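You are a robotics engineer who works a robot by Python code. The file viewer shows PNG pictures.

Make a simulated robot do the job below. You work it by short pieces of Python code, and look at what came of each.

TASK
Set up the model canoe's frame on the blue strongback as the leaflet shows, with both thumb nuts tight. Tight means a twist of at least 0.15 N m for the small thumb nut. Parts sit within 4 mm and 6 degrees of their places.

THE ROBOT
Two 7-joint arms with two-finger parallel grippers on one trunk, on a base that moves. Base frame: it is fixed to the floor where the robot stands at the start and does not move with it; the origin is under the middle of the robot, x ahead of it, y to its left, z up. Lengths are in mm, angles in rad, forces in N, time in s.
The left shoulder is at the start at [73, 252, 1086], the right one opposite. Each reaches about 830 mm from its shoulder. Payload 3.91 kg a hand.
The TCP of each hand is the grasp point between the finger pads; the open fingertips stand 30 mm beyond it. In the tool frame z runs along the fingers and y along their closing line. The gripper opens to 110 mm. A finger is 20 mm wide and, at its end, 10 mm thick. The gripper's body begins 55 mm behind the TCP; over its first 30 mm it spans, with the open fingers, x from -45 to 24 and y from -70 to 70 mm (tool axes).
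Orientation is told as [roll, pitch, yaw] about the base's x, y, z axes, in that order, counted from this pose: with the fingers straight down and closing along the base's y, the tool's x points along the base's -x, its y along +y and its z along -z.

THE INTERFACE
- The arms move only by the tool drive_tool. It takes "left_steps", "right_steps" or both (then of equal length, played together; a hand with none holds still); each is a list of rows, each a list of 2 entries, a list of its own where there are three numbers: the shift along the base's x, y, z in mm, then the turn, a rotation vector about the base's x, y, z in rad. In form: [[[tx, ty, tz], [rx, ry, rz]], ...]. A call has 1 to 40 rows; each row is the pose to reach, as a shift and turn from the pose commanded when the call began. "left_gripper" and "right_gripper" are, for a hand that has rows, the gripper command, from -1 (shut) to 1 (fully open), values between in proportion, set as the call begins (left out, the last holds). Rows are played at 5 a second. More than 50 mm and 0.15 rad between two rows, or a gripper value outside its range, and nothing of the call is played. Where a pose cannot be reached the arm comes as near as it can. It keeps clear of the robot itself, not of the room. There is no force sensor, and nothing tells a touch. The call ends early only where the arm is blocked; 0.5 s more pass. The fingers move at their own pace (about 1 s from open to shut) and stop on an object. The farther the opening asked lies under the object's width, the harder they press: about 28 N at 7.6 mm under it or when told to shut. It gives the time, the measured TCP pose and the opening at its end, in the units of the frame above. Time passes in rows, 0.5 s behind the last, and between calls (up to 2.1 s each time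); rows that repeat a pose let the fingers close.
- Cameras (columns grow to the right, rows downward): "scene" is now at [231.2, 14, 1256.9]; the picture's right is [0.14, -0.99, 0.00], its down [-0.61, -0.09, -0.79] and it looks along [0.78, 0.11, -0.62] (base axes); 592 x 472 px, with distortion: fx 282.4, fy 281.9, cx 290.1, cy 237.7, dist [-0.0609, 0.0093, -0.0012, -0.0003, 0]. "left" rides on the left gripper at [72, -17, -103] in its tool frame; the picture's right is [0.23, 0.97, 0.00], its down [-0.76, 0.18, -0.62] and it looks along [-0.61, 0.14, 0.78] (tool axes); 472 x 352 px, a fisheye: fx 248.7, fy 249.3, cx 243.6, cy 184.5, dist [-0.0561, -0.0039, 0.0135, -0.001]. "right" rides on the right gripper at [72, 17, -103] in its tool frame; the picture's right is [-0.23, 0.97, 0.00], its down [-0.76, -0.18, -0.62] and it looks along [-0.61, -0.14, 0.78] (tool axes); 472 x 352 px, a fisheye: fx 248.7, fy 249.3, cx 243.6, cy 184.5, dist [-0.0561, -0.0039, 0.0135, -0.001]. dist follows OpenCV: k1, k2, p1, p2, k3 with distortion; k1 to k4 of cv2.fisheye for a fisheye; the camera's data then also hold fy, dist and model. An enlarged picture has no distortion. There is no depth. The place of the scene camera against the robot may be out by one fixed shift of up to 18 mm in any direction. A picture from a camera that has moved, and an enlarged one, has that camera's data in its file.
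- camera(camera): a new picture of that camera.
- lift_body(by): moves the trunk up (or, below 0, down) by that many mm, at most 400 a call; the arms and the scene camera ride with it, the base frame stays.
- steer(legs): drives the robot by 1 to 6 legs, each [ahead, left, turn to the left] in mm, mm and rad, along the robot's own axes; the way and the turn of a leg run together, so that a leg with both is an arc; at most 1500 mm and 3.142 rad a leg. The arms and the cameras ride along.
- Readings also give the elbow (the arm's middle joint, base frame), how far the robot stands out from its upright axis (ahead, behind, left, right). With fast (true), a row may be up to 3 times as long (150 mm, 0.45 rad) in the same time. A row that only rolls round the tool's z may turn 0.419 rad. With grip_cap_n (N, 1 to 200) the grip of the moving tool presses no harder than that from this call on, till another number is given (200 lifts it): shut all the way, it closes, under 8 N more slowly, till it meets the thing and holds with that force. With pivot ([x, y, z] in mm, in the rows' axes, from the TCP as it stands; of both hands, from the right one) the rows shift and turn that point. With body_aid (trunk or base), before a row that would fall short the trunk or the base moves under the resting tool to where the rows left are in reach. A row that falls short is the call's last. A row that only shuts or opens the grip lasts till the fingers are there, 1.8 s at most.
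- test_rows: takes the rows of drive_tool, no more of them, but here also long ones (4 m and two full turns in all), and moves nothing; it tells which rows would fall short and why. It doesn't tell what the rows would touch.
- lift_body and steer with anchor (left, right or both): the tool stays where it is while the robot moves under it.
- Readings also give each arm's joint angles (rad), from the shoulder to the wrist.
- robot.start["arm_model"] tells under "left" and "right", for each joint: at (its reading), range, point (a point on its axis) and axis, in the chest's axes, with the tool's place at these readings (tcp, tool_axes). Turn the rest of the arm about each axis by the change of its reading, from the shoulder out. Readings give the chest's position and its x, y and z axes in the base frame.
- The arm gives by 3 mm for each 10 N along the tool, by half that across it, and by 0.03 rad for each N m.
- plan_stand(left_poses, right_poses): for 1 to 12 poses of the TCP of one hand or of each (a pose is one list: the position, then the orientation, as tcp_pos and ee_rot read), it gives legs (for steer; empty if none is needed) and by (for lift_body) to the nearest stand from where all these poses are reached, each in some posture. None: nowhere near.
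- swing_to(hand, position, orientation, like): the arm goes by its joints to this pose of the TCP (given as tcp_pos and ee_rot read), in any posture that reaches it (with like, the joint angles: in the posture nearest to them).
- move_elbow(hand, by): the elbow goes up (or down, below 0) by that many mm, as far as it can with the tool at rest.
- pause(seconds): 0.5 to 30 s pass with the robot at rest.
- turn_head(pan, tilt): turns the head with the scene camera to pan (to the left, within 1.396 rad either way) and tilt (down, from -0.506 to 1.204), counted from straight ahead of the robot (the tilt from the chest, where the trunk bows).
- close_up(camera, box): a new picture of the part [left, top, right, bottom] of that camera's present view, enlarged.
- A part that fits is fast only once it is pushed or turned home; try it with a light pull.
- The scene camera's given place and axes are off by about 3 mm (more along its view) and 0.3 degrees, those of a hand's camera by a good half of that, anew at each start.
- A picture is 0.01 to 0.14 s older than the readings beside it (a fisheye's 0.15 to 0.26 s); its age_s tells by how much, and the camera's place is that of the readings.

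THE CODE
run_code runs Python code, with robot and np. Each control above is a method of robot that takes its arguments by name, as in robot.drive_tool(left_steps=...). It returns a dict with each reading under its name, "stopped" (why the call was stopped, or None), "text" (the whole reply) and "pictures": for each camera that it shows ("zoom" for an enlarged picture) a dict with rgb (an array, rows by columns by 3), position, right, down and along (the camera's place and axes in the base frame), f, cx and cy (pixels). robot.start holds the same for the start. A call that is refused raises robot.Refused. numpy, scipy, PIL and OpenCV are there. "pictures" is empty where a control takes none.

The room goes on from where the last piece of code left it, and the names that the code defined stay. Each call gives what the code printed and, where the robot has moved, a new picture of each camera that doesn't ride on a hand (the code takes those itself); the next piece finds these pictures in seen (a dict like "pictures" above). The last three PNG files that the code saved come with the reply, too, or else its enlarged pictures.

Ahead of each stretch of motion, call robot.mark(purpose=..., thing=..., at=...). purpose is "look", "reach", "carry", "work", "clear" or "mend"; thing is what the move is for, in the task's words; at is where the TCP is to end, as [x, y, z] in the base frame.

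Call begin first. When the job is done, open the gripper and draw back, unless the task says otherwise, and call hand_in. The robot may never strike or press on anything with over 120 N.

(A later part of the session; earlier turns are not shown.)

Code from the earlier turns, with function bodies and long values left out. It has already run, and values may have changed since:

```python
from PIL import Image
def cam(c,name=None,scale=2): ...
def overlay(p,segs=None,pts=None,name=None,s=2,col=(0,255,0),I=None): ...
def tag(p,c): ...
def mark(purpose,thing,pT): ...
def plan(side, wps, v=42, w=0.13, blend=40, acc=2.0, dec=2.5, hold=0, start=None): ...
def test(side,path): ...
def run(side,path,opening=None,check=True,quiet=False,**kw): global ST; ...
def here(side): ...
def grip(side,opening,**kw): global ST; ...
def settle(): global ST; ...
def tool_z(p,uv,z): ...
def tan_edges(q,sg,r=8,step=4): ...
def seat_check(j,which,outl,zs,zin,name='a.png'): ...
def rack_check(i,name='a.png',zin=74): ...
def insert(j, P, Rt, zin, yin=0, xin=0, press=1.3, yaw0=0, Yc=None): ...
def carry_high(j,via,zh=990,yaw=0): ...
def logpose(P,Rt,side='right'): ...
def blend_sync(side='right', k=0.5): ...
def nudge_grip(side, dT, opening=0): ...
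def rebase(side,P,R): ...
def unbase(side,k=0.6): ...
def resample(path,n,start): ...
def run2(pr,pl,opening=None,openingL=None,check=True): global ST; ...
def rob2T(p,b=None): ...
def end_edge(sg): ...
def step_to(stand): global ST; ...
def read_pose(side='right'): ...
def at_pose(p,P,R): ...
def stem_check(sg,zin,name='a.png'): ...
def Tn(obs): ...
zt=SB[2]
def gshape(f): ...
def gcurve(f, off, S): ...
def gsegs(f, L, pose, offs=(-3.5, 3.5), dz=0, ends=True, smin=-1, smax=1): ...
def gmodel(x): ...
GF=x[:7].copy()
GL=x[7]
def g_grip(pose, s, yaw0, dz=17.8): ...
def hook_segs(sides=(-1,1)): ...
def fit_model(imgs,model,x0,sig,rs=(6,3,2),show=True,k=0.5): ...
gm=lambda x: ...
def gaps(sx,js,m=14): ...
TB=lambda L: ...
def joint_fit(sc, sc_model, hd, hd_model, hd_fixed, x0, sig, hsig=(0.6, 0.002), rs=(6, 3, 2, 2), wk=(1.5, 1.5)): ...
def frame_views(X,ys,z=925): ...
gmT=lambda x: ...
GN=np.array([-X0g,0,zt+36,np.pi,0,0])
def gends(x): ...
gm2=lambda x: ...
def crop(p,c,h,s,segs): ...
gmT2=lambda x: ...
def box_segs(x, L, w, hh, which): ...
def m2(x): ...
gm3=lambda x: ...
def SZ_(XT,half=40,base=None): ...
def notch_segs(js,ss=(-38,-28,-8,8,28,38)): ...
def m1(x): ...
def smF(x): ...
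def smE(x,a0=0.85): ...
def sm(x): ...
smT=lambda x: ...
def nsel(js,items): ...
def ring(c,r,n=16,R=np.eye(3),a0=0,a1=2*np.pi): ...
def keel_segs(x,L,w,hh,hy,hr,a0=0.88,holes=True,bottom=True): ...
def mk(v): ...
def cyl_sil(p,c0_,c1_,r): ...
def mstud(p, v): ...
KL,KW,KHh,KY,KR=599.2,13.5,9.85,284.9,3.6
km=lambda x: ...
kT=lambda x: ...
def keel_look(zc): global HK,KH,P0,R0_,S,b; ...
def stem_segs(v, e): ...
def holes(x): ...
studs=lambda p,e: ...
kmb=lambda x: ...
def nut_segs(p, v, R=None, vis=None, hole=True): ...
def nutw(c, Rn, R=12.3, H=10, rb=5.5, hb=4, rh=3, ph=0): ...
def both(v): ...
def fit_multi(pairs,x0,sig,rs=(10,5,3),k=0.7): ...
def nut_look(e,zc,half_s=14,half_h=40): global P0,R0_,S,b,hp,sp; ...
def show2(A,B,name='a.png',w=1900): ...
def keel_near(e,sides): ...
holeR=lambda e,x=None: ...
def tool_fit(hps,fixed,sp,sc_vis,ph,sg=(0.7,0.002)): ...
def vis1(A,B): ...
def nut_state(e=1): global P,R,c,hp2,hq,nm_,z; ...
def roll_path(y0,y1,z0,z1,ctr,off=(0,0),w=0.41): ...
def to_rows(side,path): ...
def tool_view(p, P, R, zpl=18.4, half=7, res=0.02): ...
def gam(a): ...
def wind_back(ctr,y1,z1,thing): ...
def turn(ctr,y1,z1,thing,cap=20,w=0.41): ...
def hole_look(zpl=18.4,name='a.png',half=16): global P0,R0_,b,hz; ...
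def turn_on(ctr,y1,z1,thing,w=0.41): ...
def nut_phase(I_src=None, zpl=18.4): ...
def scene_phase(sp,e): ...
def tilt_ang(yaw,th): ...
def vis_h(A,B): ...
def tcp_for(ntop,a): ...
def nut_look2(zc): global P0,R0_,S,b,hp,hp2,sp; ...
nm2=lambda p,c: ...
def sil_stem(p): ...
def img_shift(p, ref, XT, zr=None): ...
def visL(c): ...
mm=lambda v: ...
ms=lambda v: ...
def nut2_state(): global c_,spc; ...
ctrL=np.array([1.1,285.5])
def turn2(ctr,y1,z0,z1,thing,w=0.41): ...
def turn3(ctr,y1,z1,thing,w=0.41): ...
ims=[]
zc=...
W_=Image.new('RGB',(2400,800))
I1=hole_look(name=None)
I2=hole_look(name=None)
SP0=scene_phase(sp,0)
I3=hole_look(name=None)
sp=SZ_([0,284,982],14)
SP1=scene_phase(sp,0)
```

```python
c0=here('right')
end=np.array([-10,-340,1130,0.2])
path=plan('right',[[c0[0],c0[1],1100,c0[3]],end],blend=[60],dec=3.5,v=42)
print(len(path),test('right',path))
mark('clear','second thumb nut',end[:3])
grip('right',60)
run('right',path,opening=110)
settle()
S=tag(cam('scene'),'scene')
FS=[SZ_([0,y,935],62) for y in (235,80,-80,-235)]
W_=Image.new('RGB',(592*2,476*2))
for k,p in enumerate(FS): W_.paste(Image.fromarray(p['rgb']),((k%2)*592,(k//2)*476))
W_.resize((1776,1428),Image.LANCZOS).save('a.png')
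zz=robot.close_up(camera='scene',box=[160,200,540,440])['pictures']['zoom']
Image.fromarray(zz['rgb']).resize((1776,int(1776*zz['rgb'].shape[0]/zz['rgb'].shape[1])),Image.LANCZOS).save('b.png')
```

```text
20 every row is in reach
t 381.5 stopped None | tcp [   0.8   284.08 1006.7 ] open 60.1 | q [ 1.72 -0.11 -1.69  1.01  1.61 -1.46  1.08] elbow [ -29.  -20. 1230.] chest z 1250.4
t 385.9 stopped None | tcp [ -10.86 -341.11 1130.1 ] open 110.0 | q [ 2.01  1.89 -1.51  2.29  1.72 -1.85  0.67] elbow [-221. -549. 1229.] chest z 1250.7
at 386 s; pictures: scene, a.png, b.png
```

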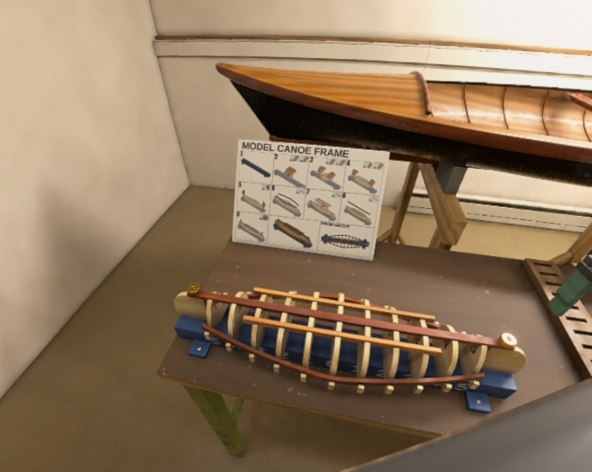

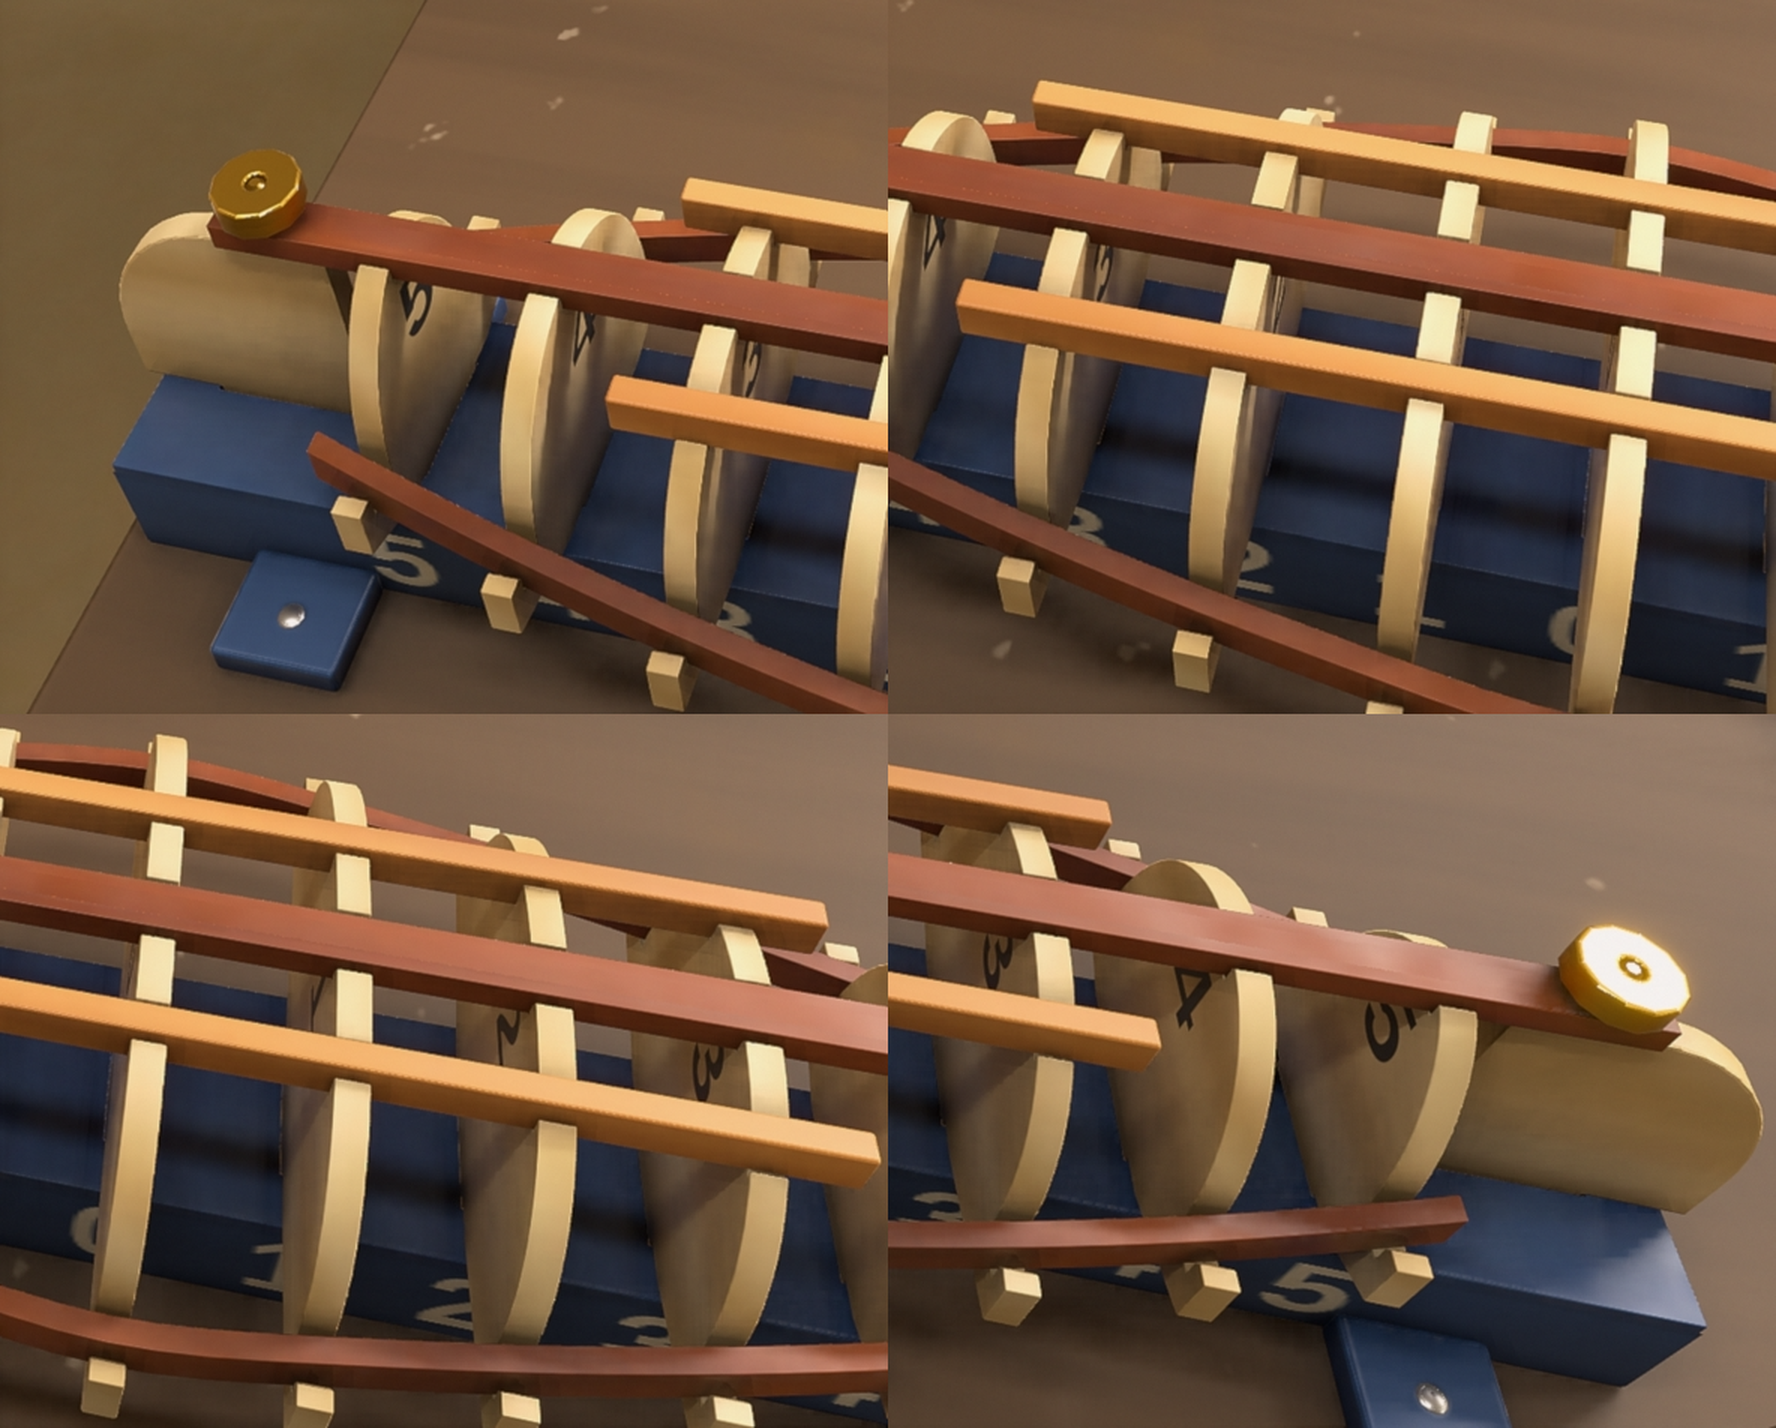

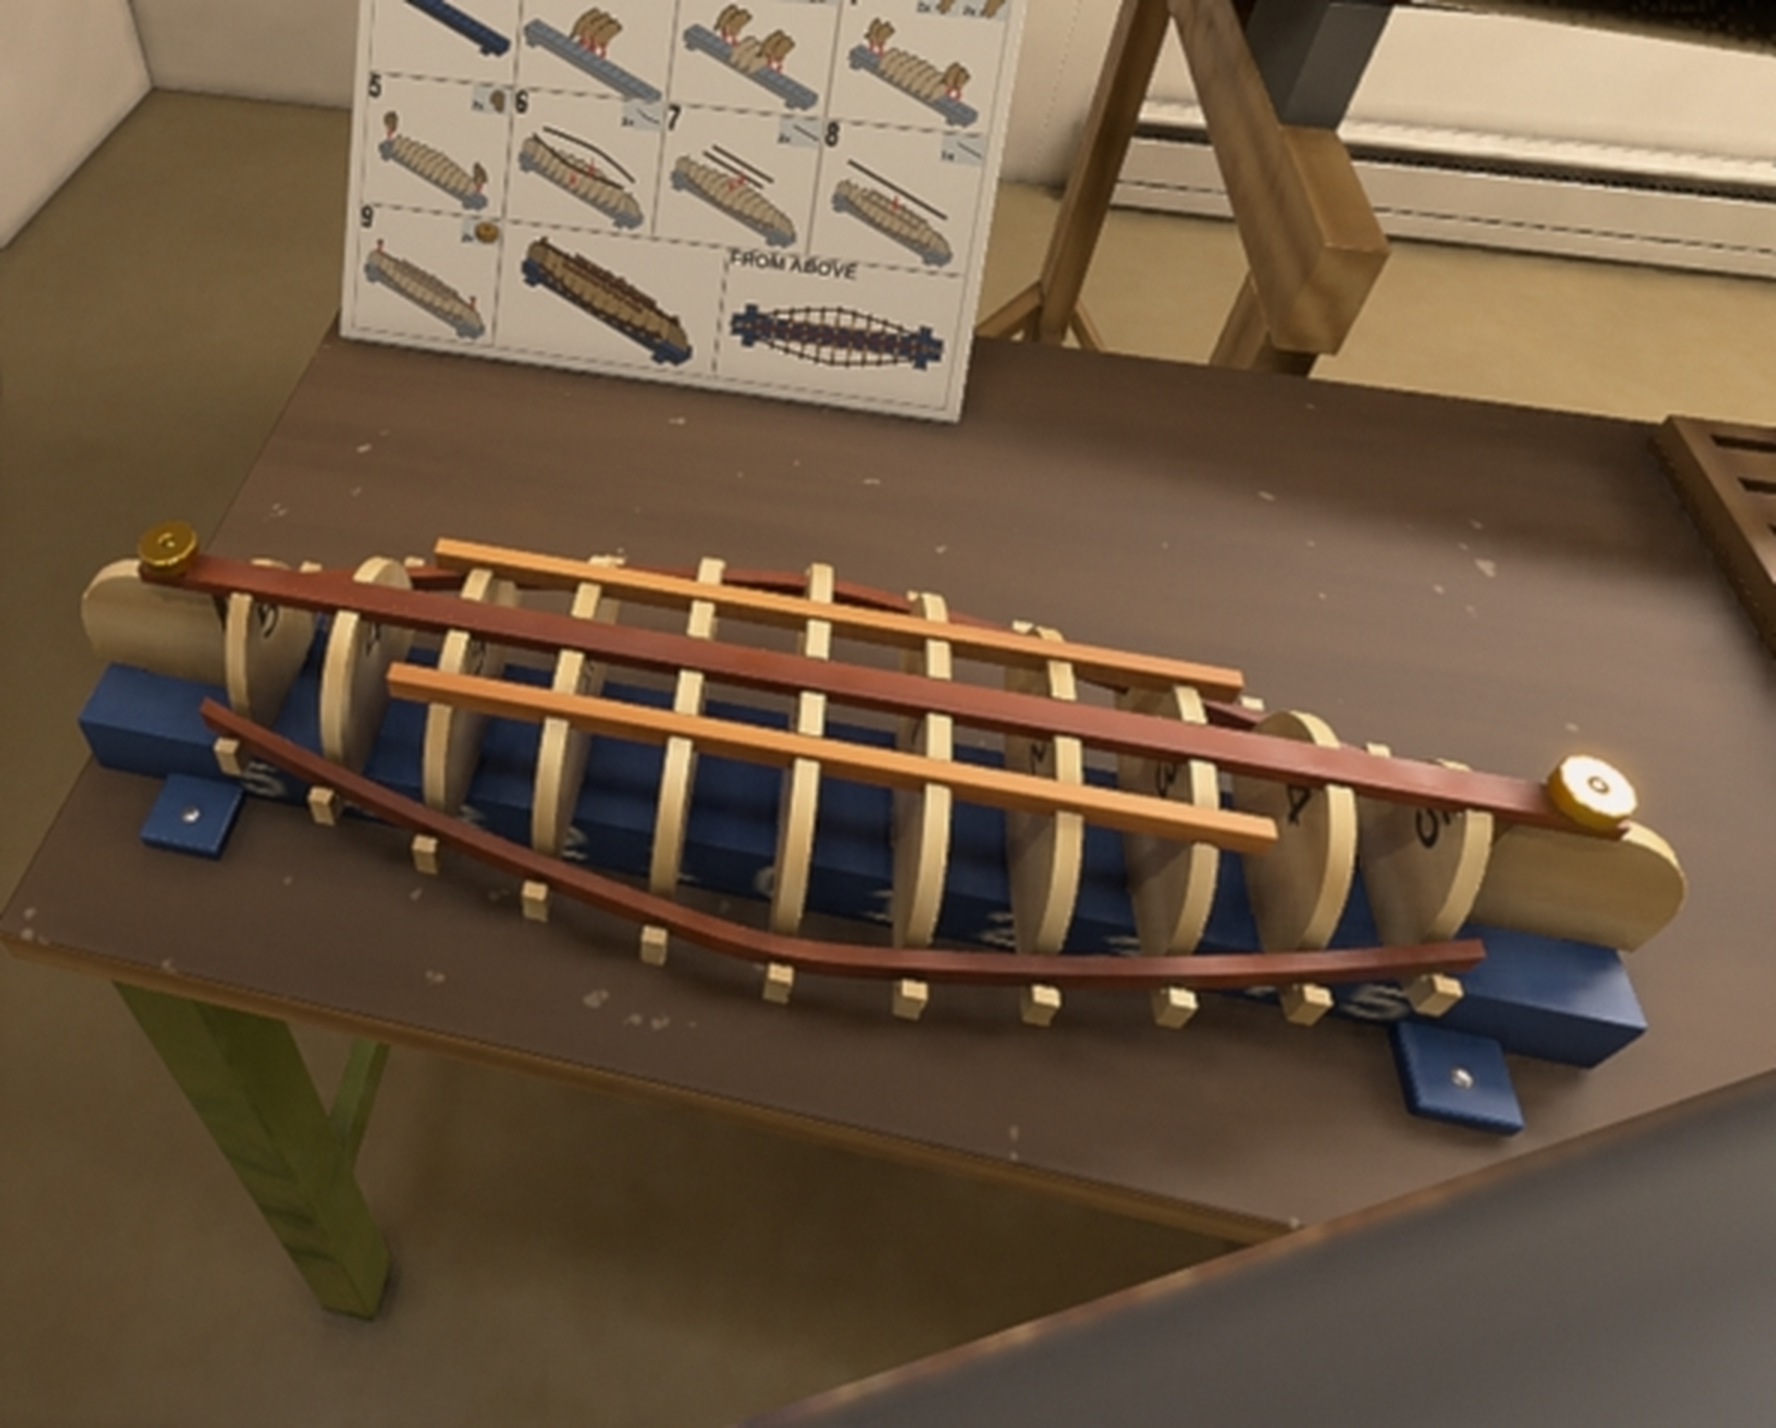

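```python
for X in (-33,33):
    F=[SZ_([X,y,965],36) for y in (135,0,-140)]
    print('stringer',X,end=' '); fit_model(F,smF,np.array([X,0,971.8,0,0,0]),[3,3,0.1,0.01,0.0005,0.0005],rs=(8,4,3,2))
F=[SZ_([0,y,972],40) for y in (240,80,-80,-240)]
kmf=lambda x:box_segs(np.array(x,float),KL,KW,KHh,[((s_,-0.88,0),(s_,0.88,0)) for s_ in (-1,1)]+[((-1,e,0),(-1,e,1)) for e in (-1,1)])
print('keel',end=' '); fit_model(F,kmf,np.array([0,-0.5,974.4,0,0,0]),[3,3,0.1,0.01,0.0005,0.0005],rs=(8,4,3,2))
F=[SZ_([-60,y,925],50) for y in (230,90,-90,-230)]
print('near gunwale',end=' '); fit_model(F,gm3,np.array(GN,float),[3,3,0.1,0.01,0.0005,0.0005],rs=(6,4,3,2))
F=[SZ_([65,y,925],45) for y in (150,0,-150)]
far=gsegs(GF,GL,np.array([88.2,0,zt+36,0,0,0]),offs=(3.45,-3.45))
W_=Image.new('RGB',(592*3,476))
for k,p in enumerate(F): W_.paste(overlay(p,far,s=1),(k*592,0))
W_.save('a.png')
A=scene_phase(SZ_([0,284,982],14),0); B=scene_phase(SZ_([0,-283,982],14),1)
Image.fromarray(np.hstack([gam(SP1),gam(A),B])).resize((1800,600)).save('b.png')
```

```text
stringer -33 fit [-32.33   0.19 972.05] mrad [ 3.28 -0.03  0.02] res 0.43 92
stringer 33 fit [ 33.63   0.51 971.82] mrad [-1.28 -0.01  0.03] res 0.39 96
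keel fit [ -0.51  -0.35 974.38] mrad [ 1.04  0.02 -0.02] res 0.18 84
near gunwale fit [-88.07   1.45 919.89] mrad [ 0.75 -0.02  0.04] res 0.67 747
at 386 s; pictures: a.png, b.png
```

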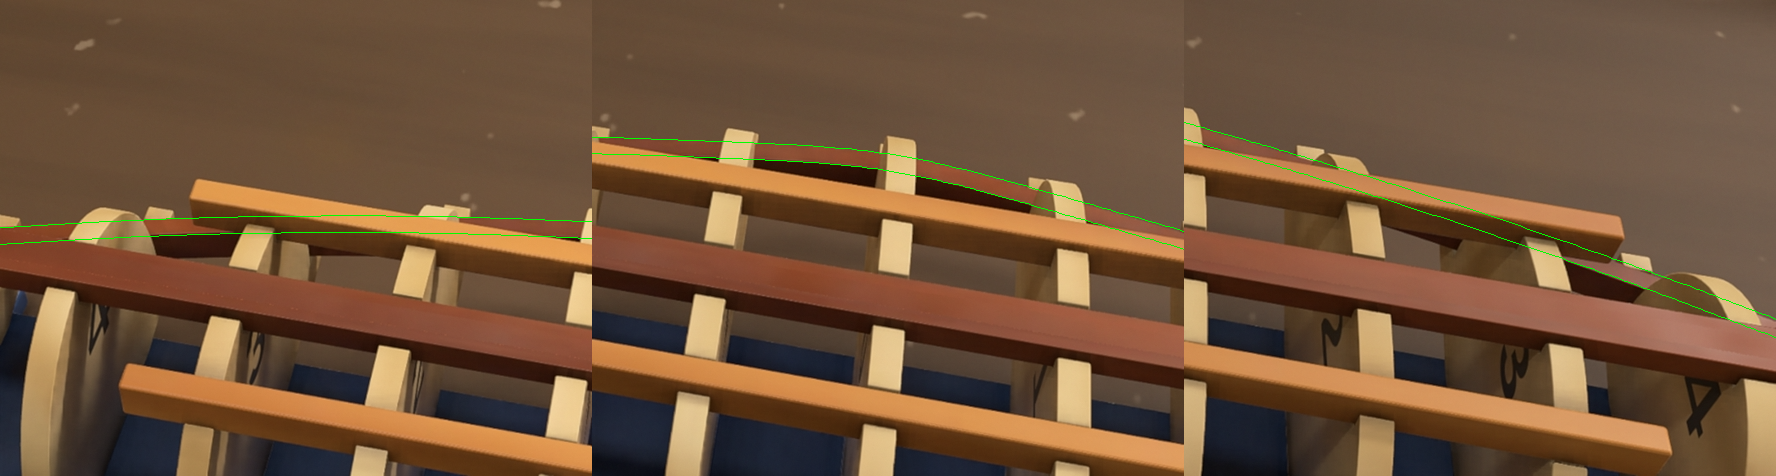

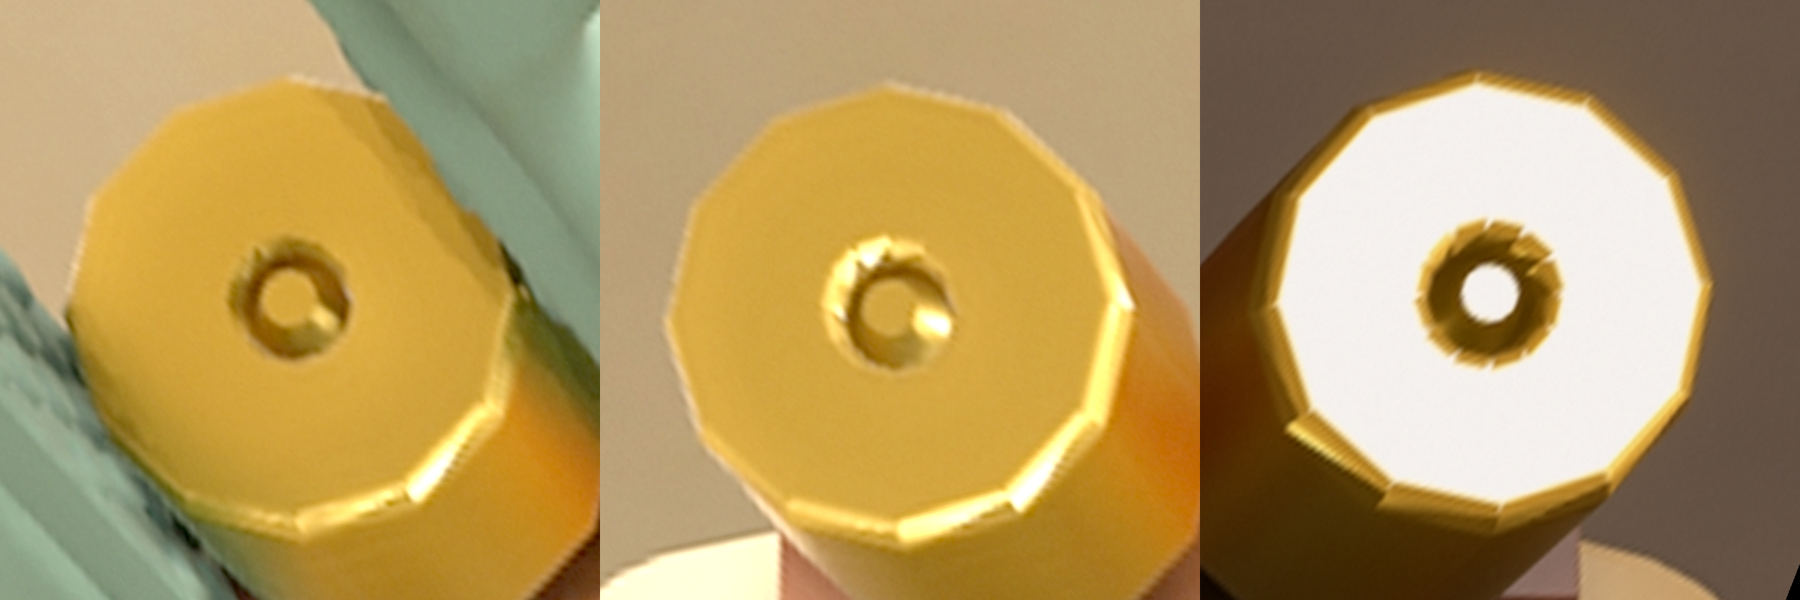

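Request:
hand_in()

```text
Handed in.
```

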